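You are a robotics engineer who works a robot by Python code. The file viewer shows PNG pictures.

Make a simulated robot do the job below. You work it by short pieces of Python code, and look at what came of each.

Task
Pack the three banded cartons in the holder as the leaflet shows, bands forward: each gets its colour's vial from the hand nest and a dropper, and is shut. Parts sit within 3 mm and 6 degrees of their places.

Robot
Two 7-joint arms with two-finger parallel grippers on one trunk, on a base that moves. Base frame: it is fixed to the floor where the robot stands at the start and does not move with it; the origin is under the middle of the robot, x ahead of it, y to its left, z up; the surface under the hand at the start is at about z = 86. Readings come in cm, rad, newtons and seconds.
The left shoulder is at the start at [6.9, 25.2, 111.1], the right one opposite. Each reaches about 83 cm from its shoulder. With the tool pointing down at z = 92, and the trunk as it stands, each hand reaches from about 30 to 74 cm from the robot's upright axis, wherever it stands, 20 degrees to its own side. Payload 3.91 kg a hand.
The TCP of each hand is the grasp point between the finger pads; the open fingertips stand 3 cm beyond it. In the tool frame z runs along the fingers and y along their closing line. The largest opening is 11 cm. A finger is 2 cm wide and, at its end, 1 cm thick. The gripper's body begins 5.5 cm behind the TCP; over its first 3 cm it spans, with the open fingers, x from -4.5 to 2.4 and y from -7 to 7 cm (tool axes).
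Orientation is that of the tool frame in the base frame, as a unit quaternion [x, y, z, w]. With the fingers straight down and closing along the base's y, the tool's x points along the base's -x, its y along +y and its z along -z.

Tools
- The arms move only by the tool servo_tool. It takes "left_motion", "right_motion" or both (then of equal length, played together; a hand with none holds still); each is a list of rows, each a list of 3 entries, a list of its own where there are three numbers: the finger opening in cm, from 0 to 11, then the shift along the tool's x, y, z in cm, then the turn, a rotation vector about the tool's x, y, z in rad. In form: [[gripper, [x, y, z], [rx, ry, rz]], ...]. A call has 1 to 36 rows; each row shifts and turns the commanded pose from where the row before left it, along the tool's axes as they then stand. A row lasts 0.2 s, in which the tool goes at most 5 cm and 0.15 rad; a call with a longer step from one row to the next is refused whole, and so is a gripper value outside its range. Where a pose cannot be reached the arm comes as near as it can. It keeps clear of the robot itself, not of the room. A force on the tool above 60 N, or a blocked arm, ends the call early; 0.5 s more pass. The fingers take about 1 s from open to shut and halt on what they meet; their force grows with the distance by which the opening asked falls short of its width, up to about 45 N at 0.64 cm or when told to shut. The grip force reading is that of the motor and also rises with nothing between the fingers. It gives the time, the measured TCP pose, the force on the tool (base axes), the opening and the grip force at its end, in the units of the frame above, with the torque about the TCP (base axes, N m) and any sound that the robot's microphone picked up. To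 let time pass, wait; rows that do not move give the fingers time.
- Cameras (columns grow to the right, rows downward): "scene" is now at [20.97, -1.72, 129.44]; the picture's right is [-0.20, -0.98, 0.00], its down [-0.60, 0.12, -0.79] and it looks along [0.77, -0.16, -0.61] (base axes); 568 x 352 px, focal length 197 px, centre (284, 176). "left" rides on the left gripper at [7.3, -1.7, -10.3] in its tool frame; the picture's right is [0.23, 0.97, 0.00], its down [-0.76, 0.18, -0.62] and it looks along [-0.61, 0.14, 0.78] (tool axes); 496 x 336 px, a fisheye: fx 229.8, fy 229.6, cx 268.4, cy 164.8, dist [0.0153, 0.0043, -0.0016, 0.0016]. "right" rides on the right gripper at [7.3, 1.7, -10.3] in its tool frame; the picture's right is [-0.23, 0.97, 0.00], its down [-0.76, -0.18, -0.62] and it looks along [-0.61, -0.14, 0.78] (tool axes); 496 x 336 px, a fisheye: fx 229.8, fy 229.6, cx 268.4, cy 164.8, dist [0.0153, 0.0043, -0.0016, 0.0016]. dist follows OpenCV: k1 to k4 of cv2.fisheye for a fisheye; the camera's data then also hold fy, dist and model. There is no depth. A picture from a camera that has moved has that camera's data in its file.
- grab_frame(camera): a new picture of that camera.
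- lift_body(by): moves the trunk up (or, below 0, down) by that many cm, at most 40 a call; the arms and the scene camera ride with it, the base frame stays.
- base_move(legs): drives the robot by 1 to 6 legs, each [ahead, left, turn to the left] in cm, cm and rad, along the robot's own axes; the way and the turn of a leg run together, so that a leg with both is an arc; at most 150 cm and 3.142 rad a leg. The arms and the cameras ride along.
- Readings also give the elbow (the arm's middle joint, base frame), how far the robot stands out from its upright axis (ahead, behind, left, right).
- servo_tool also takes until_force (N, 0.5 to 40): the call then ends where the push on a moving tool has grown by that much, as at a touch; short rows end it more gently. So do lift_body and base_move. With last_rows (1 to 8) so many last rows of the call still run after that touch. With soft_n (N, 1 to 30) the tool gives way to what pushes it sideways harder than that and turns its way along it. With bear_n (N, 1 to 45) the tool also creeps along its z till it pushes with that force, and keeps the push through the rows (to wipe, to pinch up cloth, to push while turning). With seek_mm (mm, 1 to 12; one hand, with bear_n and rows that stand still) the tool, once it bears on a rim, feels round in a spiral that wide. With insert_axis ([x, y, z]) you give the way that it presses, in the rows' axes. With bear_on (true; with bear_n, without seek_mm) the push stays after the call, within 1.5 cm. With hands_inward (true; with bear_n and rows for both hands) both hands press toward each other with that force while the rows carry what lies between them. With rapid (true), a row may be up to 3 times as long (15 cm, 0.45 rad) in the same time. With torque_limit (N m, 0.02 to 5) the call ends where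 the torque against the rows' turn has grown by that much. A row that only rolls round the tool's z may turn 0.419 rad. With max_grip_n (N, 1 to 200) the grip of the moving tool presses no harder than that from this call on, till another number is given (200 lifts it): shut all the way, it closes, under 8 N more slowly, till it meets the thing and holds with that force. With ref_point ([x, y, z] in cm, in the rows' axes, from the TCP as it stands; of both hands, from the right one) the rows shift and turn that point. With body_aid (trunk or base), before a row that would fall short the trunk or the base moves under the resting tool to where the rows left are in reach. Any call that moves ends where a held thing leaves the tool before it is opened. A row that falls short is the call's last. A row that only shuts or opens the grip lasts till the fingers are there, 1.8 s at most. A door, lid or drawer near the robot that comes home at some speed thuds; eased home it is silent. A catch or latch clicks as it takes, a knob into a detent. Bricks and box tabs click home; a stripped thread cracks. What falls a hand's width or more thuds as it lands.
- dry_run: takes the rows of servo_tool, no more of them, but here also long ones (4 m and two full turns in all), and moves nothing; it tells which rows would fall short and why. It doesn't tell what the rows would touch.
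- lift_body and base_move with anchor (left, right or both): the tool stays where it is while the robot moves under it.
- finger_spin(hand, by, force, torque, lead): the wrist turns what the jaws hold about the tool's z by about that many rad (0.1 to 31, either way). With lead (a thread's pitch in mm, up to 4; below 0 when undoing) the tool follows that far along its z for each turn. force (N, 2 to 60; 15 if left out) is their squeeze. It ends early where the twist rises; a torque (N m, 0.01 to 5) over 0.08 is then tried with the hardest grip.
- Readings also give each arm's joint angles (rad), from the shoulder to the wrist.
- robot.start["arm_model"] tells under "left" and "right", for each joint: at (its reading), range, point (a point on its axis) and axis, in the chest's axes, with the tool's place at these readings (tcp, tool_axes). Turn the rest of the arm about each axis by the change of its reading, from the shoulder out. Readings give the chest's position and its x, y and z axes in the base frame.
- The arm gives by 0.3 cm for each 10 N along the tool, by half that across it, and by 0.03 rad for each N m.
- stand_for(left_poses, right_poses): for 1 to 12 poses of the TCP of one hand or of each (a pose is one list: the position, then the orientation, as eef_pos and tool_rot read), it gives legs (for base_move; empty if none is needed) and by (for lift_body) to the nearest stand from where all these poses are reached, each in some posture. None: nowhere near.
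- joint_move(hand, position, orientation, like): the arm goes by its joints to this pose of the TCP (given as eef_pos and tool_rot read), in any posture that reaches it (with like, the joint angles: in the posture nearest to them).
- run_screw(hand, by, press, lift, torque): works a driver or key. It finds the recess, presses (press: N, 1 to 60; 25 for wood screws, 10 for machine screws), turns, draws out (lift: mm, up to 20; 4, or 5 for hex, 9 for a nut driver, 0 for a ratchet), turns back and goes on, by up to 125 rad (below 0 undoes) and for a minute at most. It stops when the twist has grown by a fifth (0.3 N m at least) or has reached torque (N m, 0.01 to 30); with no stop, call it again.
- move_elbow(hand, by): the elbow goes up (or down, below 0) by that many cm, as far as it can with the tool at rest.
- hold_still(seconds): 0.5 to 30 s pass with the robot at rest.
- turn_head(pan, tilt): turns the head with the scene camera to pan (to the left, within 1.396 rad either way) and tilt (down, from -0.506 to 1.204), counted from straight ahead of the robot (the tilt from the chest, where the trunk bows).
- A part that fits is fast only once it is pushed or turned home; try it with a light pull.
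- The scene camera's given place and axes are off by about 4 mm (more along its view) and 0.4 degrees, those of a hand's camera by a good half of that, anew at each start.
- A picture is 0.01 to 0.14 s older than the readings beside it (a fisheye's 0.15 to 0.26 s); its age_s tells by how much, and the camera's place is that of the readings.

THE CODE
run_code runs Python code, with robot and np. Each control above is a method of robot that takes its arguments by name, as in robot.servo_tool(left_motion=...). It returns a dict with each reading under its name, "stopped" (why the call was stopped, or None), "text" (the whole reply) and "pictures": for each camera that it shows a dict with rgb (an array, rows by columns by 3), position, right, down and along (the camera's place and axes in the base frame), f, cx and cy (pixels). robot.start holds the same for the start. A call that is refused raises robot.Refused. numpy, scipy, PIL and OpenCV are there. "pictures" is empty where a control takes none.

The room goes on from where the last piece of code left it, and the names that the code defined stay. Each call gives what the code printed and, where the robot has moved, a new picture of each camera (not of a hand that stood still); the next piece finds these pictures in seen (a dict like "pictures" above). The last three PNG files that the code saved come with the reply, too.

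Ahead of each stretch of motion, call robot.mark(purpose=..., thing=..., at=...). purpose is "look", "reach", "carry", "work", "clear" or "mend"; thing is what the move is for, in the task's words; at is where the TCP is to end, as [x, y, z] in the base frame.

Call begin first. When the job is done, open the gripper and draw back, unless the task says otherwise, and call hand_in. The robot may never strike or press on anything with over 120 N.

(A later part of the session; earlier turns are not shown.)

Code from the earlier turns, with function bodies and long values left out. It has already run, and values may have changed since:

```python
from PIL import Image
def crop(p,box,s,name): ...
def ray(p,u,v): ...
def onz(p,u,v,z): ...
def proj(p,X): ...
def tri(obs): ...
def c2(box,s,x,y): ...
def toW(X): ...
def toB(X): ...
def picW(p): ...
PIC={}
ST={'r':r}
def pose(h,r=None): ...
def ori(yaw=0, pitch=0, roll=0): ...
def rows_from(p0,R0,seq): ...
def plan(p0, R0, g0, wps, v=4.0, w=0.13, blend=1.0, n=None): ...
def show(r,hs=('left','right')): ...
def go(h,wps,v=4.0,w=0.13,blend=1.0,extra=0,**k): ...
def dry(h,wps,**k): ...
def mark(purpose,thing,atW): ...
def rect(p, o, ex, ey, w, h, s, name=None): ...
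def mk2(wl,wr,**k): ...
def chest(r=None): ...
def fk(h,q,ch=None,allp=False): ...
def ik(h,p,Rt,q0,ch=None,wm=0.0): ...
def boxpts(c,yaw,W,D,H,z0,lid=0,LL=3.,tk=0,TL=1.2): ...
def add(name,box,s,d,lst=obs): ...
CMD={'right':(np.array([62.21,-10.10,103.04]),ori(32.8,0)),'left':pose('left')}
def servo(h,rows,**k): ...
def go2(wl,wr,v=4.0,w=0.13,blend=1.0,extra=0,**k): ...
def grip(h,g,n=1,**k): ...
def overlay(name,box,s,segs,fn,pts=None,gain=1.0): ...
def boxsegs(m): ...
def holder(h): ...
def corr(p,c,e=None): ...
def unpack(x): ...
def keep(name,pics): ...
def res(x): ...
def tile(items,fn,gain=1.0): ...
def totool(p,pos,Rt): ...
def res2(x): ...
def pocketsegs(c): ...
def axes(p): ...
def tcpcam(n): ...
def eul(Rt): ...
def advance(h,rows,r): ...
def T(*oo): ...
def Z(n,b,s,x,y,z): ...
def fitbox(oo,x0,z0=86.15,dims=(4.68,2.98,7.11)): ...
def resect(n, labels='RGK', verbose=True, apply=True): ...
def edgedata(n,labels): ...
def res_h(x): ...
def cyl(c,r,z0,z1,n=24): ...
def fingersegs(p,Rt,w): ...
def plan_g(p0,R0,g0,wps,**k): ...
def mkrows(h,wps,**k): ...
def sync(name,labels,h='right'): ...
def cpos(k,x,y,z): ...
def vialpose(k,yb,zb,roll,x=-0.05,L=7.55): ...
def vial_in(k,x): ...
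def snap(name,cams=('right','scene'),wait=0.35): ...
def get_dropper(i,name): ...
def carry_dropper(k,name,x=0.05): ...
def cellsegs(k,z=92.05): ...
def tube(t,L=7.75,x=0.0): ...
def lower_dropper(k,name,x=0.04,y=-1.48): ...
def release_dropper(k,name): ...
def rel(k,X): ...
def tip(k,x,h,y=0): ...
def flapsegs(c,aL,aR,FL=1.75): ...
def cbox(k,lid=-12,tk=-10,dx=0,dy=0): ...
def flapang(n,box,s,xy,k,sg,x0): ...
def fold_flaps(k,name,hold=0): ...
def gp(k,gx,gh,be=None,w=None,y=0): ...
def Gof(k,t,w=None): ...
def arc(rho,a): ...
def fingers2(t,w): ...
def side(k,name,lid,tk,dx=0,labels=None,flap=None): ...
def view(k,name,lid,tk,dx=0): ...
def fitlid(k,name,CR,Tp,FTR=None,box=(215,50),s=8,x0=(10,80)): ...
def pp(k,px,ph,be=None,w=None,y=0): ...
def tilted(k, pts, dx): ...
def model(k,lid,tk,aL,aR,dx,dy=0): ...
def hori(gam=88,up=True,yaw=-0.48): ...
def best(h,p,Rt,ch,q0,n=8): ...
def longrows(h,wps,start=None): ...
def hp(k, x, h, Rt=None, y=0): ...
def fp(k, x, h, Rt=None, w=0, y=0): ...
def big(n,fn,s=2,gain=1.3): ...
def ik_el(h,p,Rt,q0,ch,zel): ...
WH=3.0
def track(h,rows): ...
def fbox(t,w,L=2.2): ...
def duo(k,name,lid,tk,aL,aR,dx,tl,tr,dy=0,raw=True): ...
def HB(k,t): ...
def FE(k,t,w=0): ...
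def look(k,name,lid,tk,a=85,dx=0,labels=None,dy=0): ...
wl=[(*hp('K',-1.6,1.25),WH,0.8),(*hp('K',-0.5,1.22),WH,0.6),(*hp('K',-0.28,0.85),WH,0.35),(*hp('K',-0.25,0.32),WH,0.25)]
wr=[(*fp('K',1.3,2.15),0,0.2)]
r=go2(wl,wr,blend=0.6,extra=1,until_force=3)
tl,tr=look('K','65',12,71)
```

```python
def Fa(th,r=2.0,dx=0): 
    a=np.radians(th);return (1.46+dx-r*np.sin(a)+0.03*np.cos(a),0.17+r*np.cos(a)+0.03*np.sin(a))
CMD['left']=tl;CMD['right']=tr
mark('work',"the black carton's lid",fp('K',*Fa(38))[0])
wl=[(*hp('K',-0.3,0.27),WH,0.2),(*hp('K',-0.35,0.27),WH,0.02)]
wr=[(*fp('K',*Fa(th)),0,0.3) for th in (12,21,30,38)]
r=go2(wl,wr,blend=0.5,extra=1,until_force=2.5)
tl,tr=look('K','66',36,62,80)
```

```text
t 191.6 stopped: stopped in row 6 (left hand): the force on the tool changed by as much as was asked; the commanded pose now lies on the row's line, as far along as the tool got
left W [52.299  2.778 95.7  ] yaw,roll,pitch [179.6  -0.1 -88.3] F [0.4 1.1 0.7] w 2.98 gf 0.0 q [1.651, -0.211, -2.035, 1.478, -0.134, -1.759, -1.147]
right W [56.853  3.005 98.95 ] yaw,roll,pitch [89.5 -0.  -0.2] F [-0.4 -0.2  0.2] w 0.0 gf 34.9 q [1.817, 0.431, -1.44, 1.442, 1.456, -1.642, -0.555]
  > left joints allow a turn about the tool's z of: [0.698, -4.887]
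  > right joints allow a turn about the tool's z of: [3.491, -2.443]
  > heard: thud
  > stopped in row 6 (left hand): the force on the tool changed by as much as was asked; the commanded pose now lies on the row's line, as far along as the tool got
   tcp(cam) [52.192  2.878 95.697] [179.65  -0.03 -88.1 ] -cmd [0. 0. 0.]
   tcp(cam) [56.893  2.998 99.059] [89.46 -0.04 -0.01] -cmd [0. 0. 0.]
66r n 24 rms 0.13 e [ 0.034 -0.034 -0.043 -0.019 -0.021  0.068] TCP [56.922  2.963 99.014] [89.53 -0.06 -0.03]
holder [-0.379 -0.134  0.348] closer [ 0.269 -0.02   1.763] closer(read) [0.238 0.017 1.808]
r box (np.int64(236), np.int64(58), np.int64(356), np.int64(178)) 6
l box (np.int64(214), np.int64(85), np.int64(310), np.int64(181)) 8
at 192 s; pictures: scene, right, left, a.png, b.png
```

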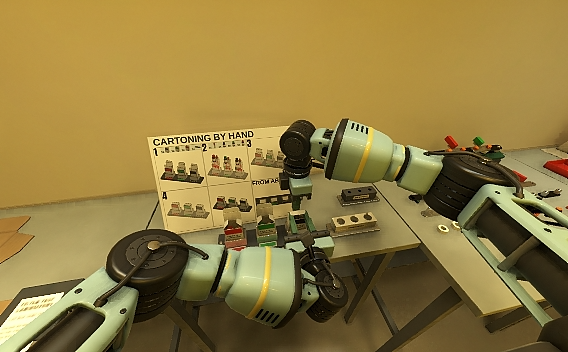

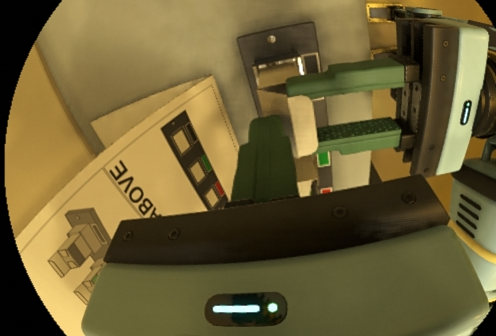

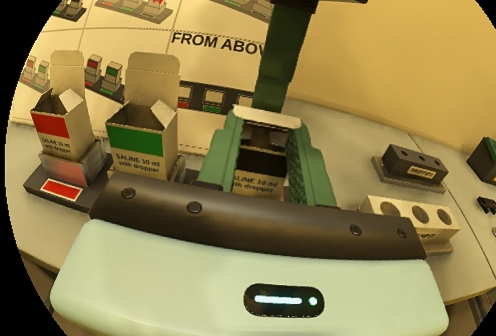

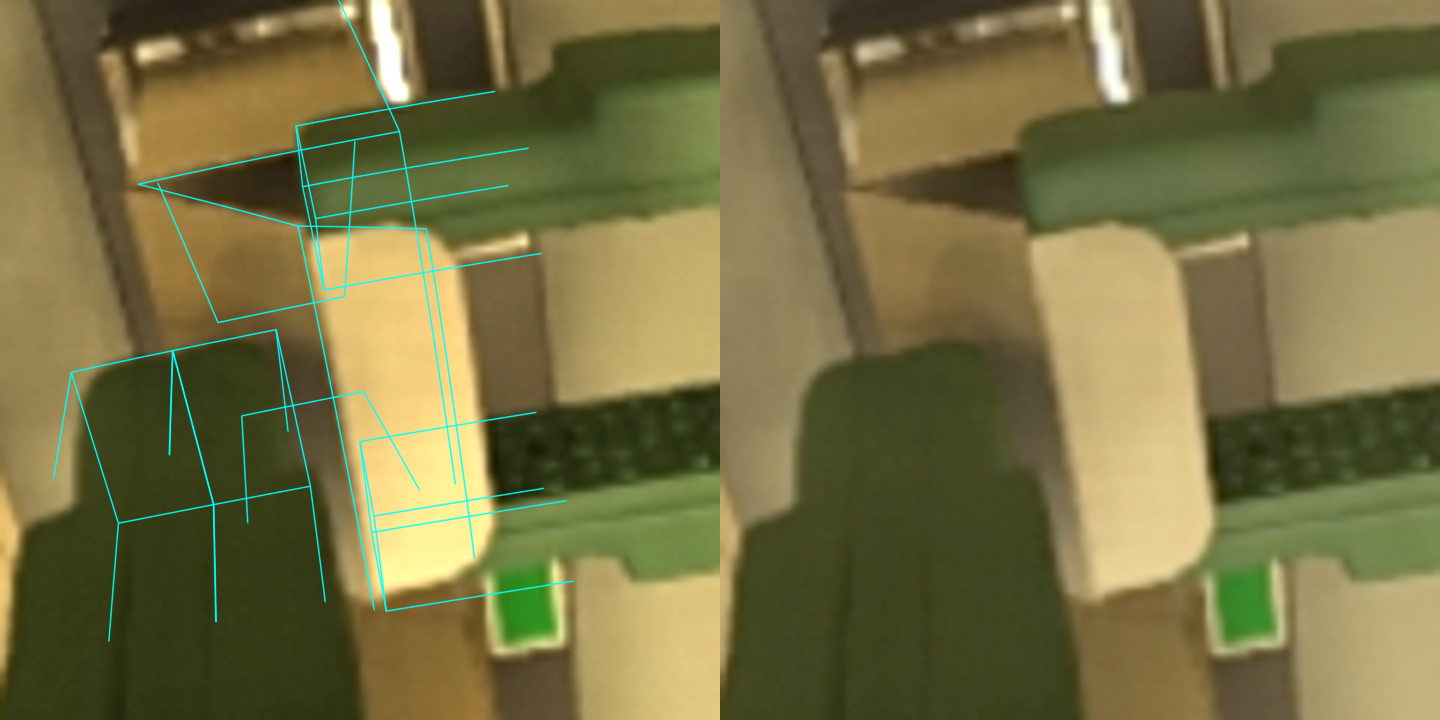

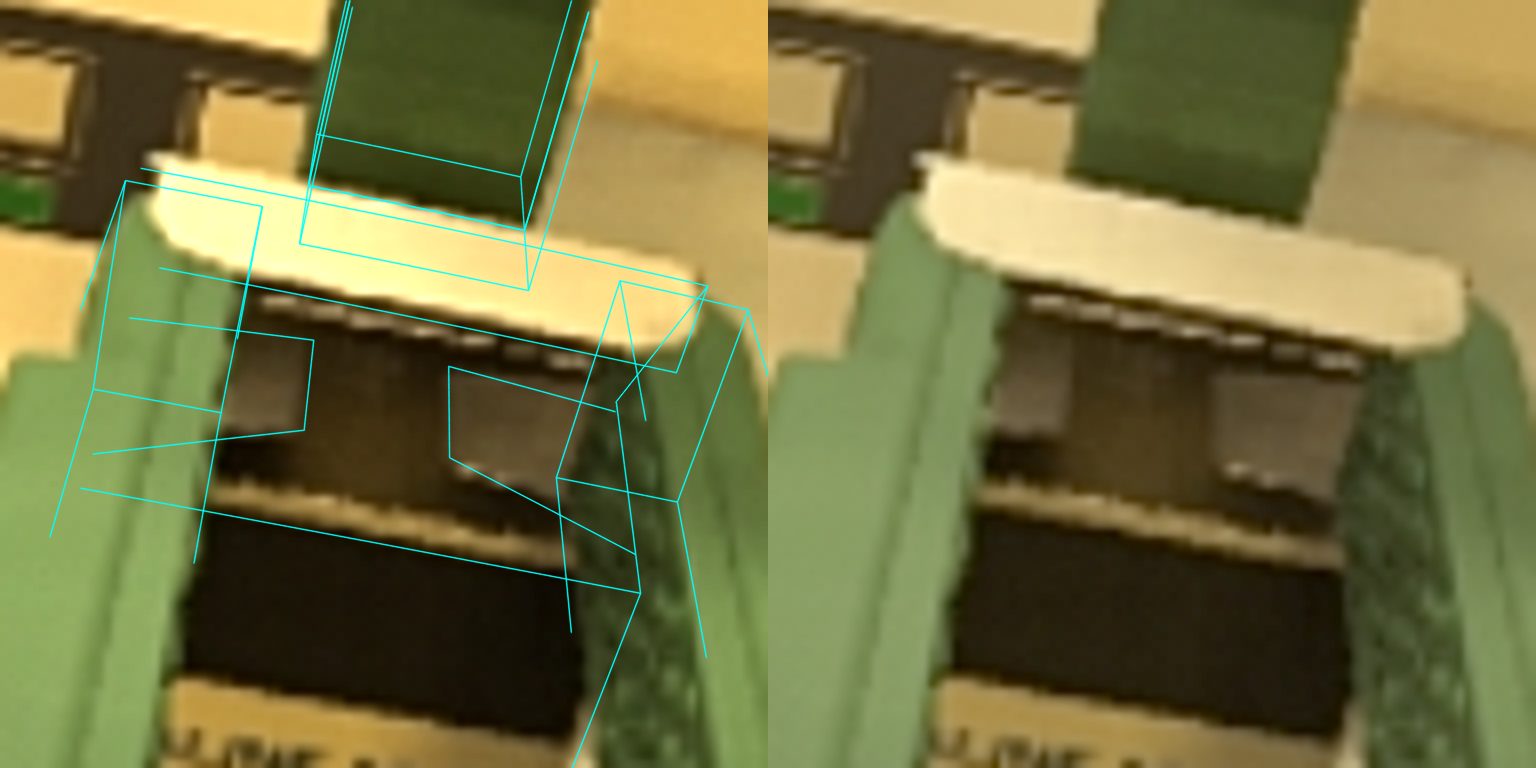

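```python
CMD['left']=tl;CMD['right']=tr
mark('work',"the black carton's lid",fp('K',*Fa(52))[0])
wl=[(*hp('K',-0.8,0.35),WH,0.2),(*hp('K',-2.1,0.35),WH,0.7),(*hp('K',-2.65,0.95),WH,0.7)]
wr=[(*fp('K',*Fa(42)),0,0.09),(*fp('K',*Fa(43)),0,0.012)]
r=go2(wl,wr,blend=0.4,until_force=3.5)
r=go('right',[(*fp('K',*Fa(52)),0,0.1)],blend=0.3,extra=1,until_force=2.5)
tl,tr=look('K','67',52,48,76)
```

```text
t 193.5 stopped: None
left W [49.936  3.014 96.17 ] yaw,roll,pitch [179.6  -0.3 -88.1] F [ 0.3 -0.2  0.7] w 2.98 gf 0.0 q [1.651, -0.209, -2.032, 1.555, -0.138, -1.834, -1.161]
right W [56.832  3.04  98.91 ] yaw,roll,pitch [89.5 -0.  -0.2] F [ 0.2 -0.2 -0.2] w 0.0 gf 34.2 q [1.815, 0.433, -1.44, 1.447, 1.456, -1.642, -0.552]
  > left joints allow a turn about the tool's z of: [0.698, -4.887]
  > right joints allow a turn about the tool's z of: [3.491, -2.443]
   tcp(cam) [49.83   3.003 96.089] [179.52  -0.12 -88.07] -cmd [-0.093 -0.037 -0.215]
   tcp(cam) [56.829  3.077 98.9  ] [89.43 -0.09 -0.01] -cmd [ 0.055  0.095 -0.003]
t 194.6 stopped: None
right W [56.57   3.075 98.61 ] yaw,roll,pitch [89.5 -0.  -0.2] F [0.3 0.2 1.1] w 0.0 gf 34.5 q [1.81, 0.438, -1.44, 1.461, 1.452, -1.641, -0.545]
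  > right joints allow a turn about the tool's z of: [3.491, -2.443]
   tcp(cam) [56.594  3.096 98.728] [89.43 -0.1  -0.02] -cmd [0.035 0.112 0.054]
67r n 35 rms 0.26 e [-0.02  -0.125 -0.014 -0.029  0.009  0.08 ] TCP [56.559  2.978 98.71 ] [89.5  -0.08 -0.05]
holder [-2.722 -0.039  0.748] closer [-0.093 -0.009  1.459] closer(read) [-0.062  0.122  1.477]
r box (np.int64(231), np.int64(61), np.int64(351), np.int64(181)) 6
l box (np.int64(215), np.int64(73), np.int64(311), np.int64(169)) 8
at 195 s; pictures: scene, right, left, a.png, b.png
```

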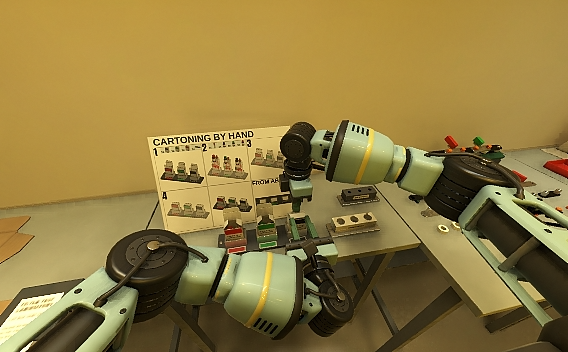

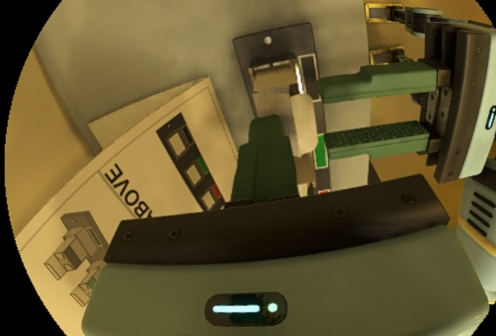

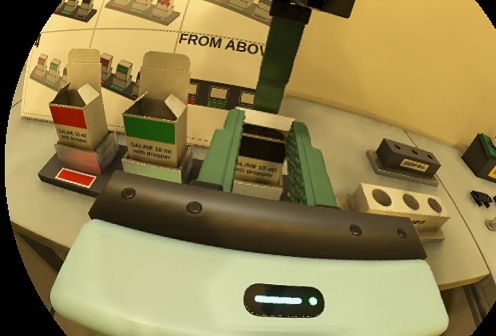

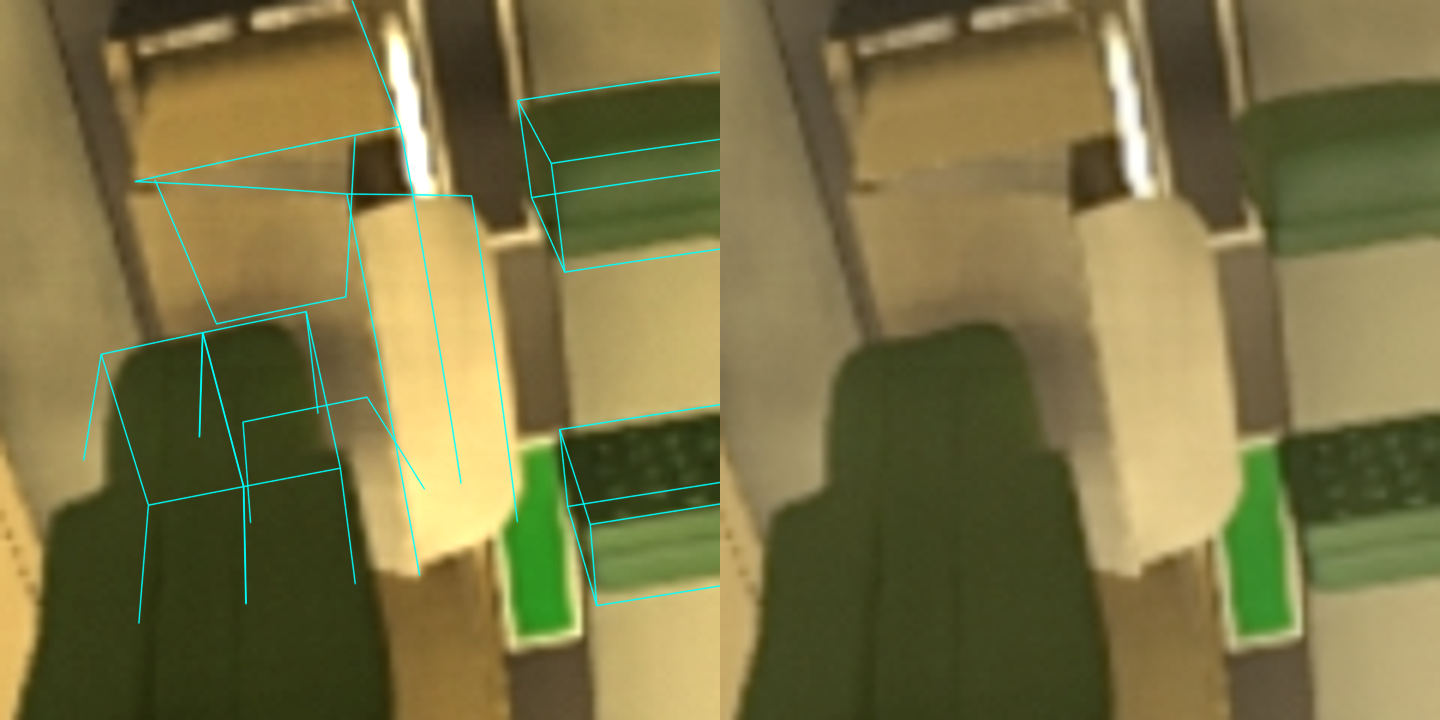

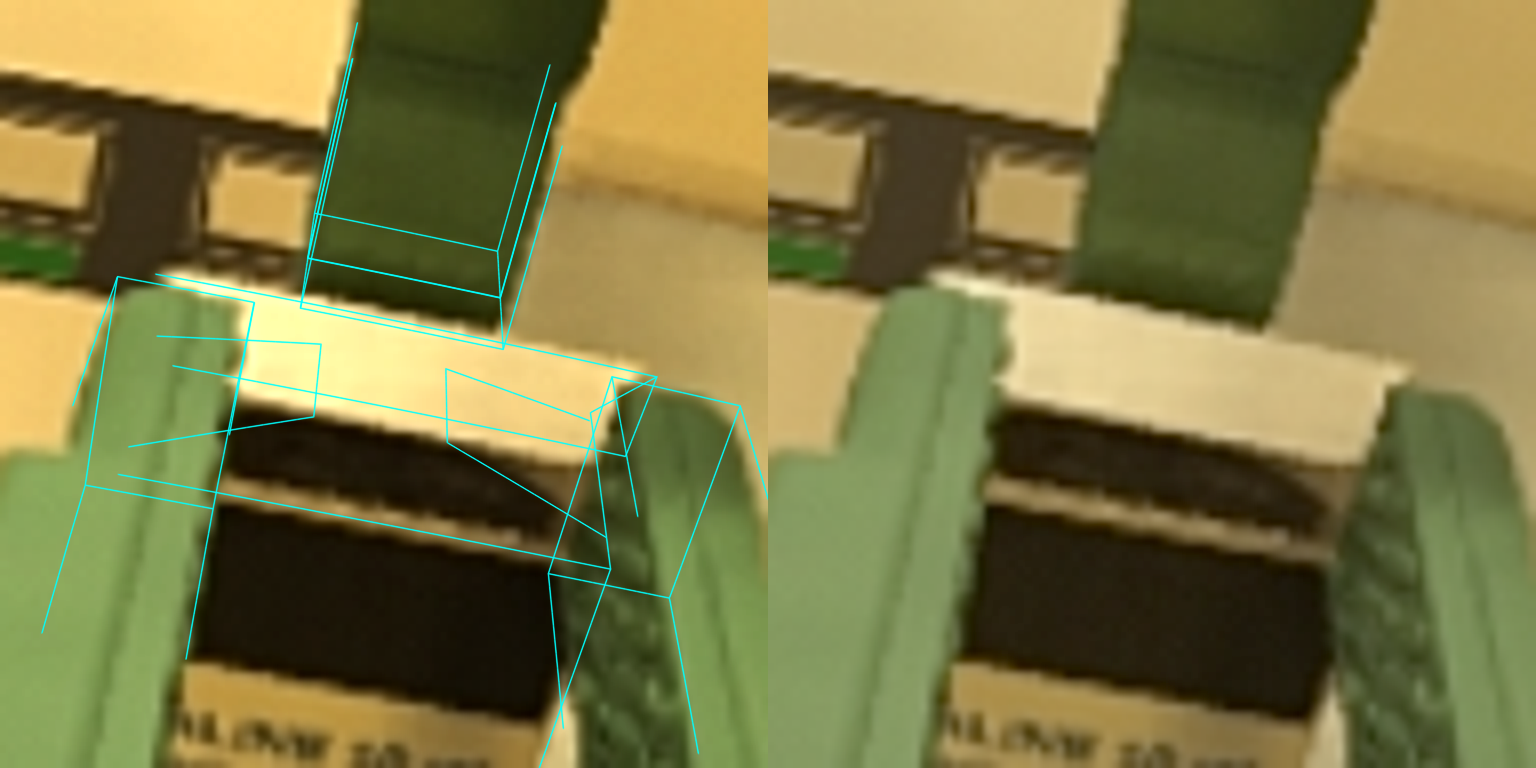

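```python
CMD['left']=tl;CMD['right']=tr
WH2=2.3
mark('work',"the black carton's tuck",hp('K',-1.35,0.4)[0])
wl=[(*hp('K',-2.1,1.1),WH2,0.4),(*hp('K',-1.85,0.7),WH2,0.25),(*hp('K',-1.62,0.42),WH2,0.2),(*hp('K',-1.35,0.4),WH2,0.15)]
r=go('left',wl,blend=0.4,extra=1,until_force=3)
tl,tr=look('K','68',52,98,76)
```

```text
t 196.8 stopped: None
left W [51.335  3.057 95.85 ] yaw,roll,pitch [179.4  -0.3 -88.1] F [-0.3  0.2 -0.3] w 2.35 gf 0.1 q [1.649, -0.204, -2.03, 1.515, -0.141, -1.791, -1.155]
  > left joints allow a turn about the tool's z of: [0.873, -4.887]
   tcp(cam) [51.274  3.081 95.788] [179.58  -0.16 -88.13] -cmd [0.051 0.052 0.034]
68r n 21 rms 0.11 e [-0.012 -0.117 -0.004 -0.029  0.006  0.076] TCP [56.522  2.994 98.711] [89.5  -0.08 -0.05]
holder [-1.297  0.058  0.441] closer [-0.13   0.007  1.459] closer(read) [-0.108  0.13   1.467]
r box (np.int64(230), np.int64(61), np.int64(350), np.int64(181)) 6
l box (np.int64(217), np.int64(79), np.int64(313), np.int64(175)) 8
at 197 s; pictures: scene, left, a.png, b.png
```

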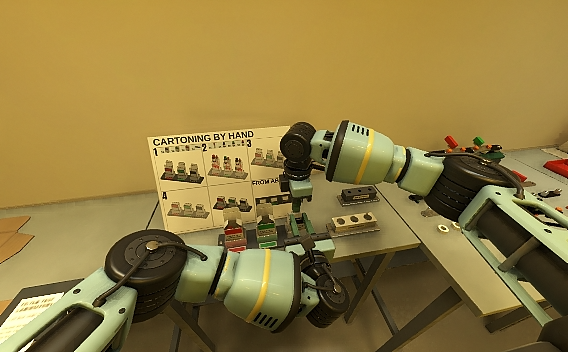

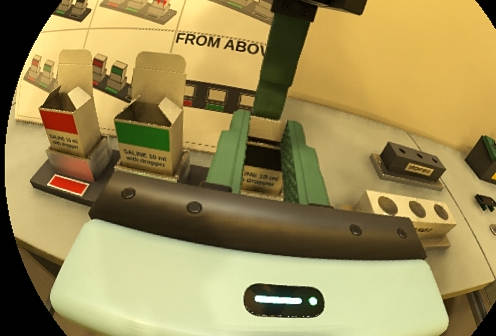

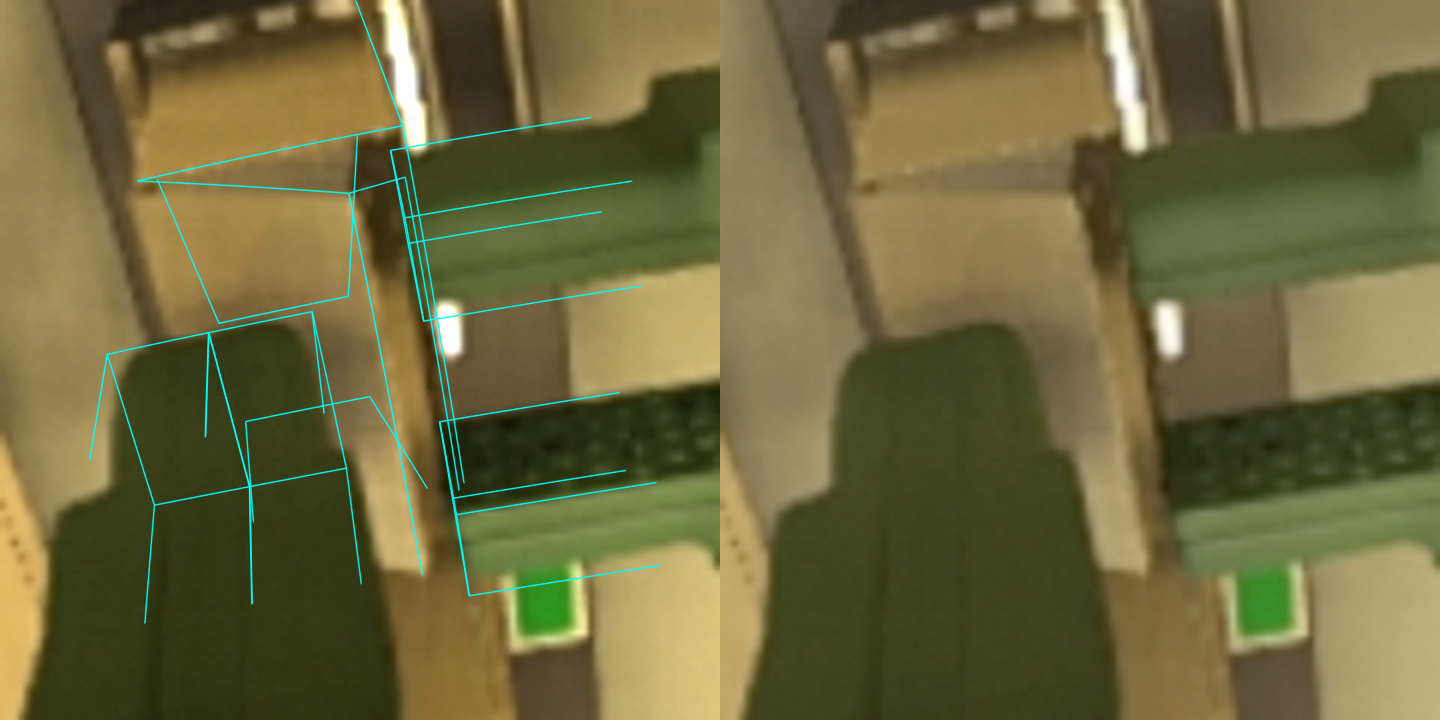

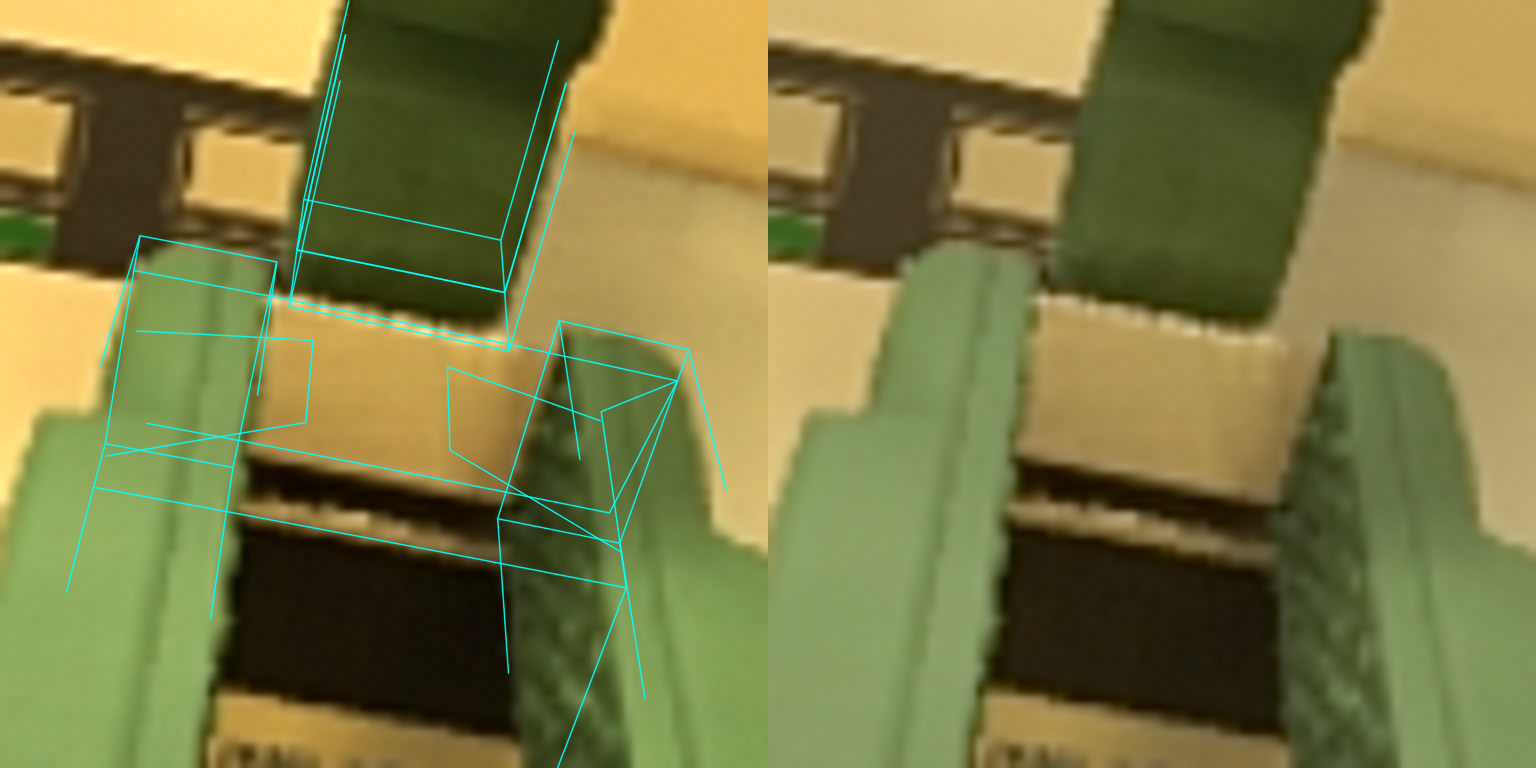

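```python
CMD['left']=tl;CMD['right']=tr
mark('work',"the black carton's lid",fp('K',*Fa(68))[0])
r=go('right',[(*fp('K',*Fa(th)),0,0.15) for th in (60,68)],blend=0.3,extra=1,until_force=2.5)
tl,tr=look('K','69',68,105,82)
```

```text
t 198.3 stopped: None
right W [56.381  3.08  98.28 ] yaw,roll,pitch [89.3 -0.1 -0.2] F [0.6 0.8 0.2] w 0.0 gf 34.6 q [1.801, 0.442, -1.443, 1.47, 1.445, -1.634, -0.538]
  > right joints allow a turn about the tool's z of: [3.491, -2.443]
   tcp(cam) [56.396  3.164 98.23 ] [89.44 -0.1  -0.01] -cmd [0.122 0.177 0.033]
69r n 21 rms 0.81 e [-0.035 -0.127 -0.02  -0.039  0.016  0.041] TCP [56.352  3.031 98.205] [89.48 -0.09 -0.05]
holder [-1.298  0.061  0.439] closer [-0.3    0.043  0.953] closer(read) [-0.257  0.179  0.978]
r box (np.int64(228), np.int64(65), np.int64(348), np.int64(185)) 6
l box (np.int64(217), np.int64(79), np.int64(313), np.int64(175)) 8
at 198 s; pictures: scene, right, a.png, b.png
```

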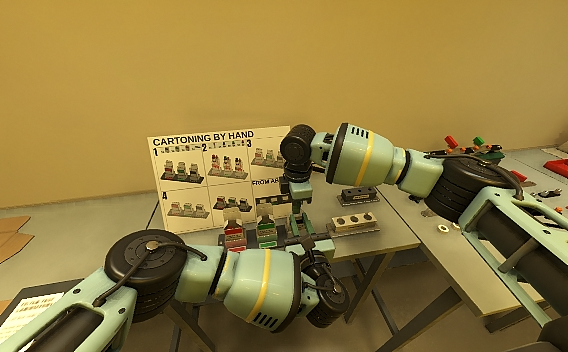

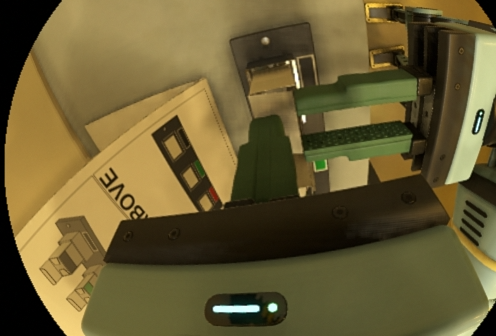

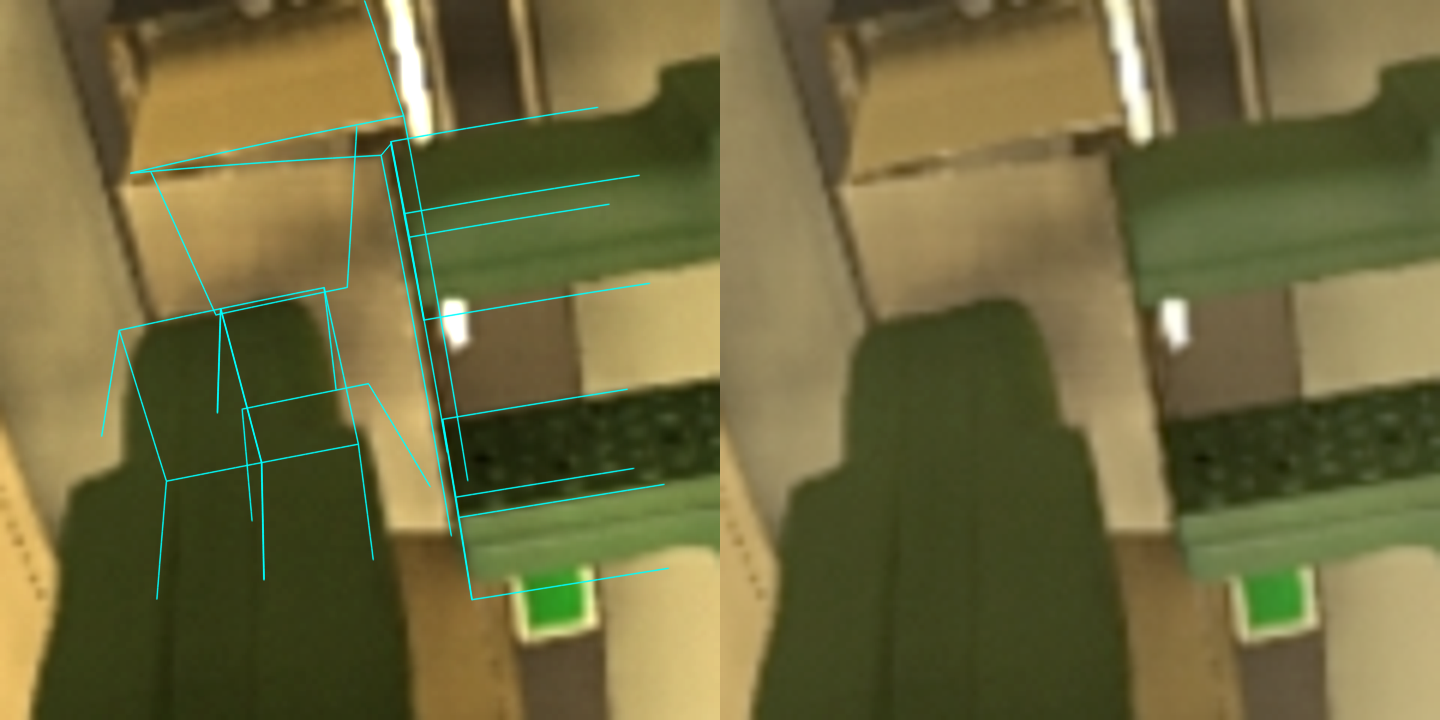

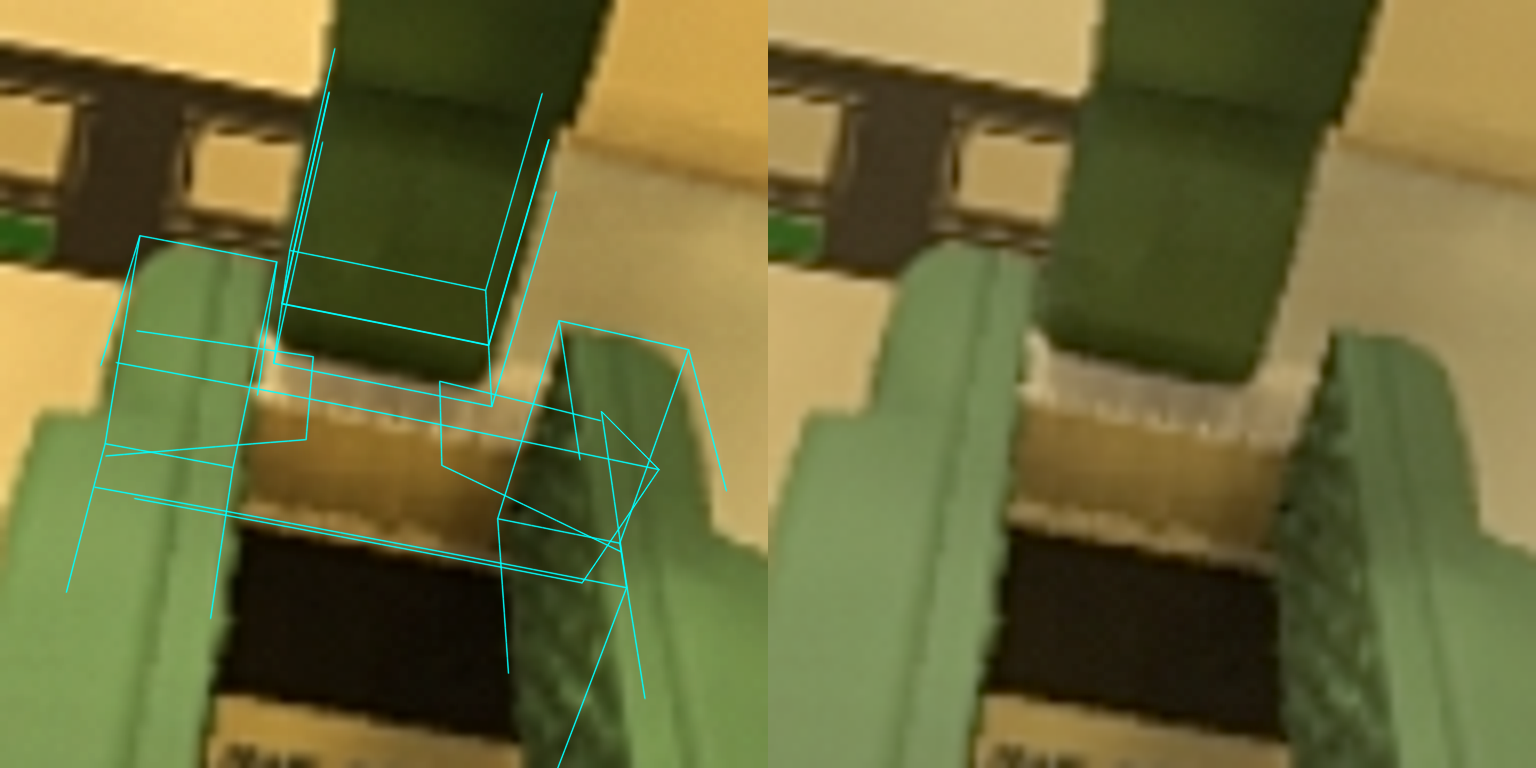

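```python
CMD['left']=tl;CMD['right']=tr
CO5=ori(89.52,0,-5)
mark('work',"the black carton's lid",fp('K',-0.65,0.2,CO5)[0])
wl=[(*hp('K',-1.5,0.44),WH2,0.2),(*hp('K',-3.0,0.6),WH,0.7)]
wr=[(*fp('K',-0.45,0.78),0,0.15),(*fp('K',-0.6,0.5,CO5),0,0.12)]
r=go2(wl,wr,blend=0.4,until_force=3)
print('---')
r=go('right',[(*fp('K',-0.65,-0.05,CO5),0,0.08)],blend=0.2,extra=1,until_force=4)
tl,tr=look('K','70',90,90,88)
```

```text
t 200.0 stopped: None
left W [49.706  2.944 96.22 ] yaw,roll,pitch [179.5   0.3 -88.1] F [-0.1  0.3  0.4] w 3.02 gf 0.1 q [1.642, -0.209, -2.026, 1.559, -0.147, -1.84, -1.159]
right W [55.687  3.023 97.84 ] yaw,roll,pitch [89.5 -4.8 -0.1] F [ 0.4 -0.2  0.3] w 0.0 gf 35.2 q [1.791, 0.482, -1.452, 1.574, 1.374, -1.588, -0.476]
  > left joints allow a turn about the tool's z of: [0.698, -4.887]
  > right joints allow a turn about the tool's z of: [3.665, -2.443]
  > heard: thud
   tcp(cam) [49.6    2.949 96.235] [179.61   0.39 -88.13] -cmd [ 0.027 -0.094  0.28 ]
   tcp(cam) [55.904  3.07  97.768] [89.48 -4.87  0.1 ] -cmd [ 0.114  0.079 -0.068]
---
t 201.7 stopped: stopped in row 6 (right hand): the force on the tool changed by as much as was asked; the commanded pose now lies on the row's line, as far along as the tool got
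right W [55.668  3.049 97.79 ] yaw,roll,pitch [89.5 -4.8 -0.1] F [0.4 0.4 0.7] w 0.0 gf 35.2 q [1.789, 0.482, -1.45, 1.574, 1.374, -1.59, -0.476]
  > right joints allow a turn about the tool's z of: [3.665, -2.443]
  > stopped in row 6 (right hand): the force on the tool changed by as much as was asked; the commanded pose now lies on the row's line, as far along as the tool got
   tcp(cam) [55.879  3.094 97.716] [89.47 -4.83  0.09] -cmd [0. 0. 0.]
70r n 40 rms 0.17 e [-0.108 -0.151  0.038 -0.     0.04   0.067] TCP [55.756  2.946 97.751] [89.54 -4.79  0.09]
holder [-2.95  -0.086  0.868] closer [-0.645 -0.041  0.418] closer(read) [-0.521  0.11   0.382]
r box (np.int64(223), np.int64(71), np.int64(343), np.int64(191)) 6
l box (np.int64(214), np.int64(72), np.int64(310), np.int64(168)) 8
at 202 s; pictures: scene, right, left, a.png, b.png
```

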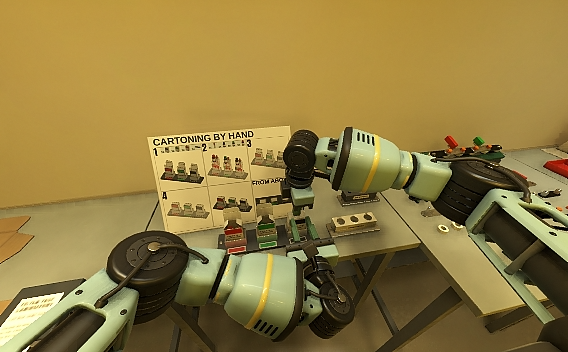

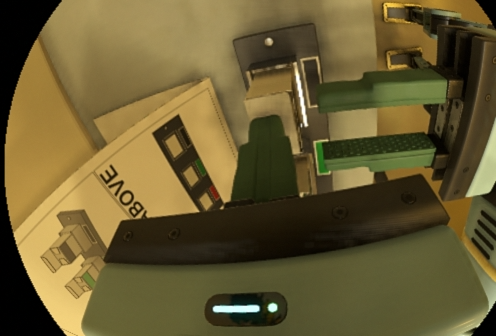

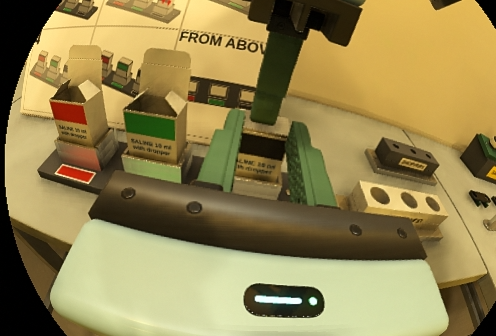

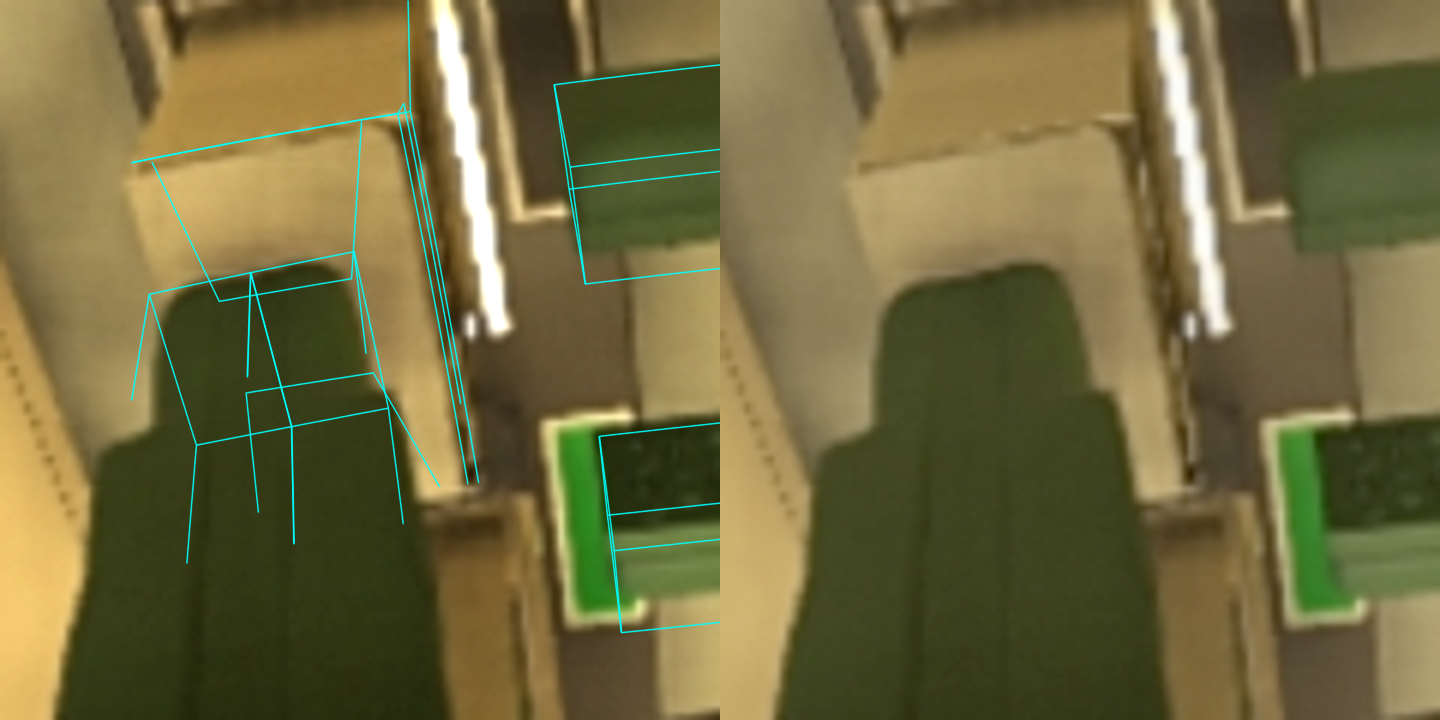

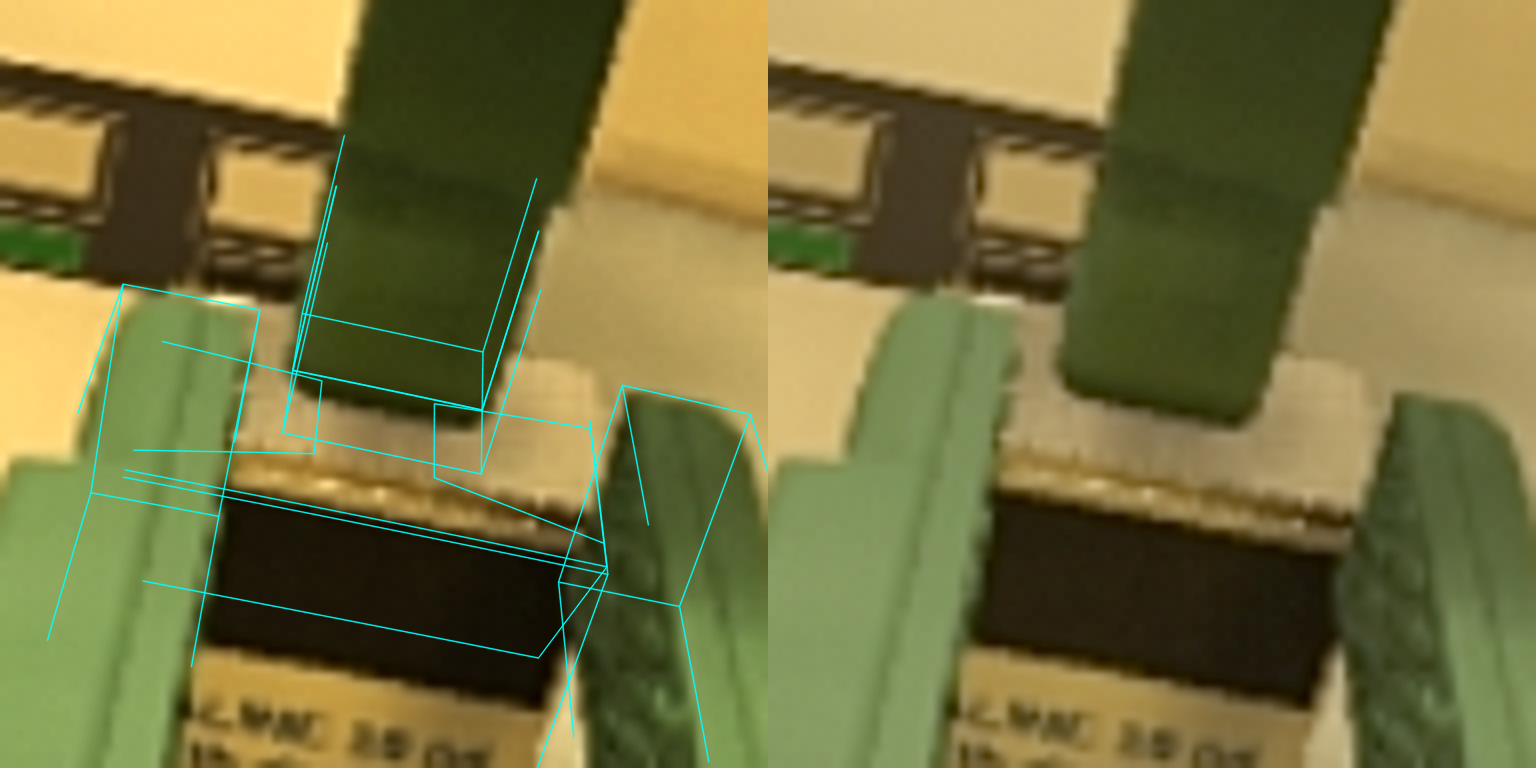

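```python
CMD['left']=tl;CMD['right']=tr
mark('work',"the black carton's lid",fp('K',-0.65,0.2,CO5)[0])
r=servo('right',[[0,[0,0,0],[0,0,0]]]*5,bear_n=7)
tl,tr=look('K','71',90,90,88)
```

```text
t 203.0 stopped: None
right W [55.758  2.962 97.72 ] yaw,roll,pitch [89.5 -4.7 -0. ] F [ 0.8 -0.1  7.5] w 0.0 gf 35.3 q [1.787, 0.48, -1.45, 1.573, 1.37, -1.588, -0.476]
  > right joints allow a turn about the tool's z of: [3.665, -2.443]
   tcp(cam) [55.885  3.114 97.701] [89.46 -4.93 -0.06] -cmd [ 0.129  0.168 -0.05 ]
71r n 42 rms 0.16 e [-0.123 -0.135  0.046  0.01   0.043  0.109] TCP [55.74   2.986 97.746] [89.57 -4.89 -0.05]
holder [-2.983 -0.076  0.859] closer [-0.656 -0.008  0.411] closer(read) [-0.51   0.122  0.366]
r box (np.int64(223), np.int64(71), np.int64(343), np.int64(191)) 6
l box (np.int64(214), np.int64(72), np.int64(310), np.int64(168)) 8
at 203 s; pictures: scene, a.png, b.png
```

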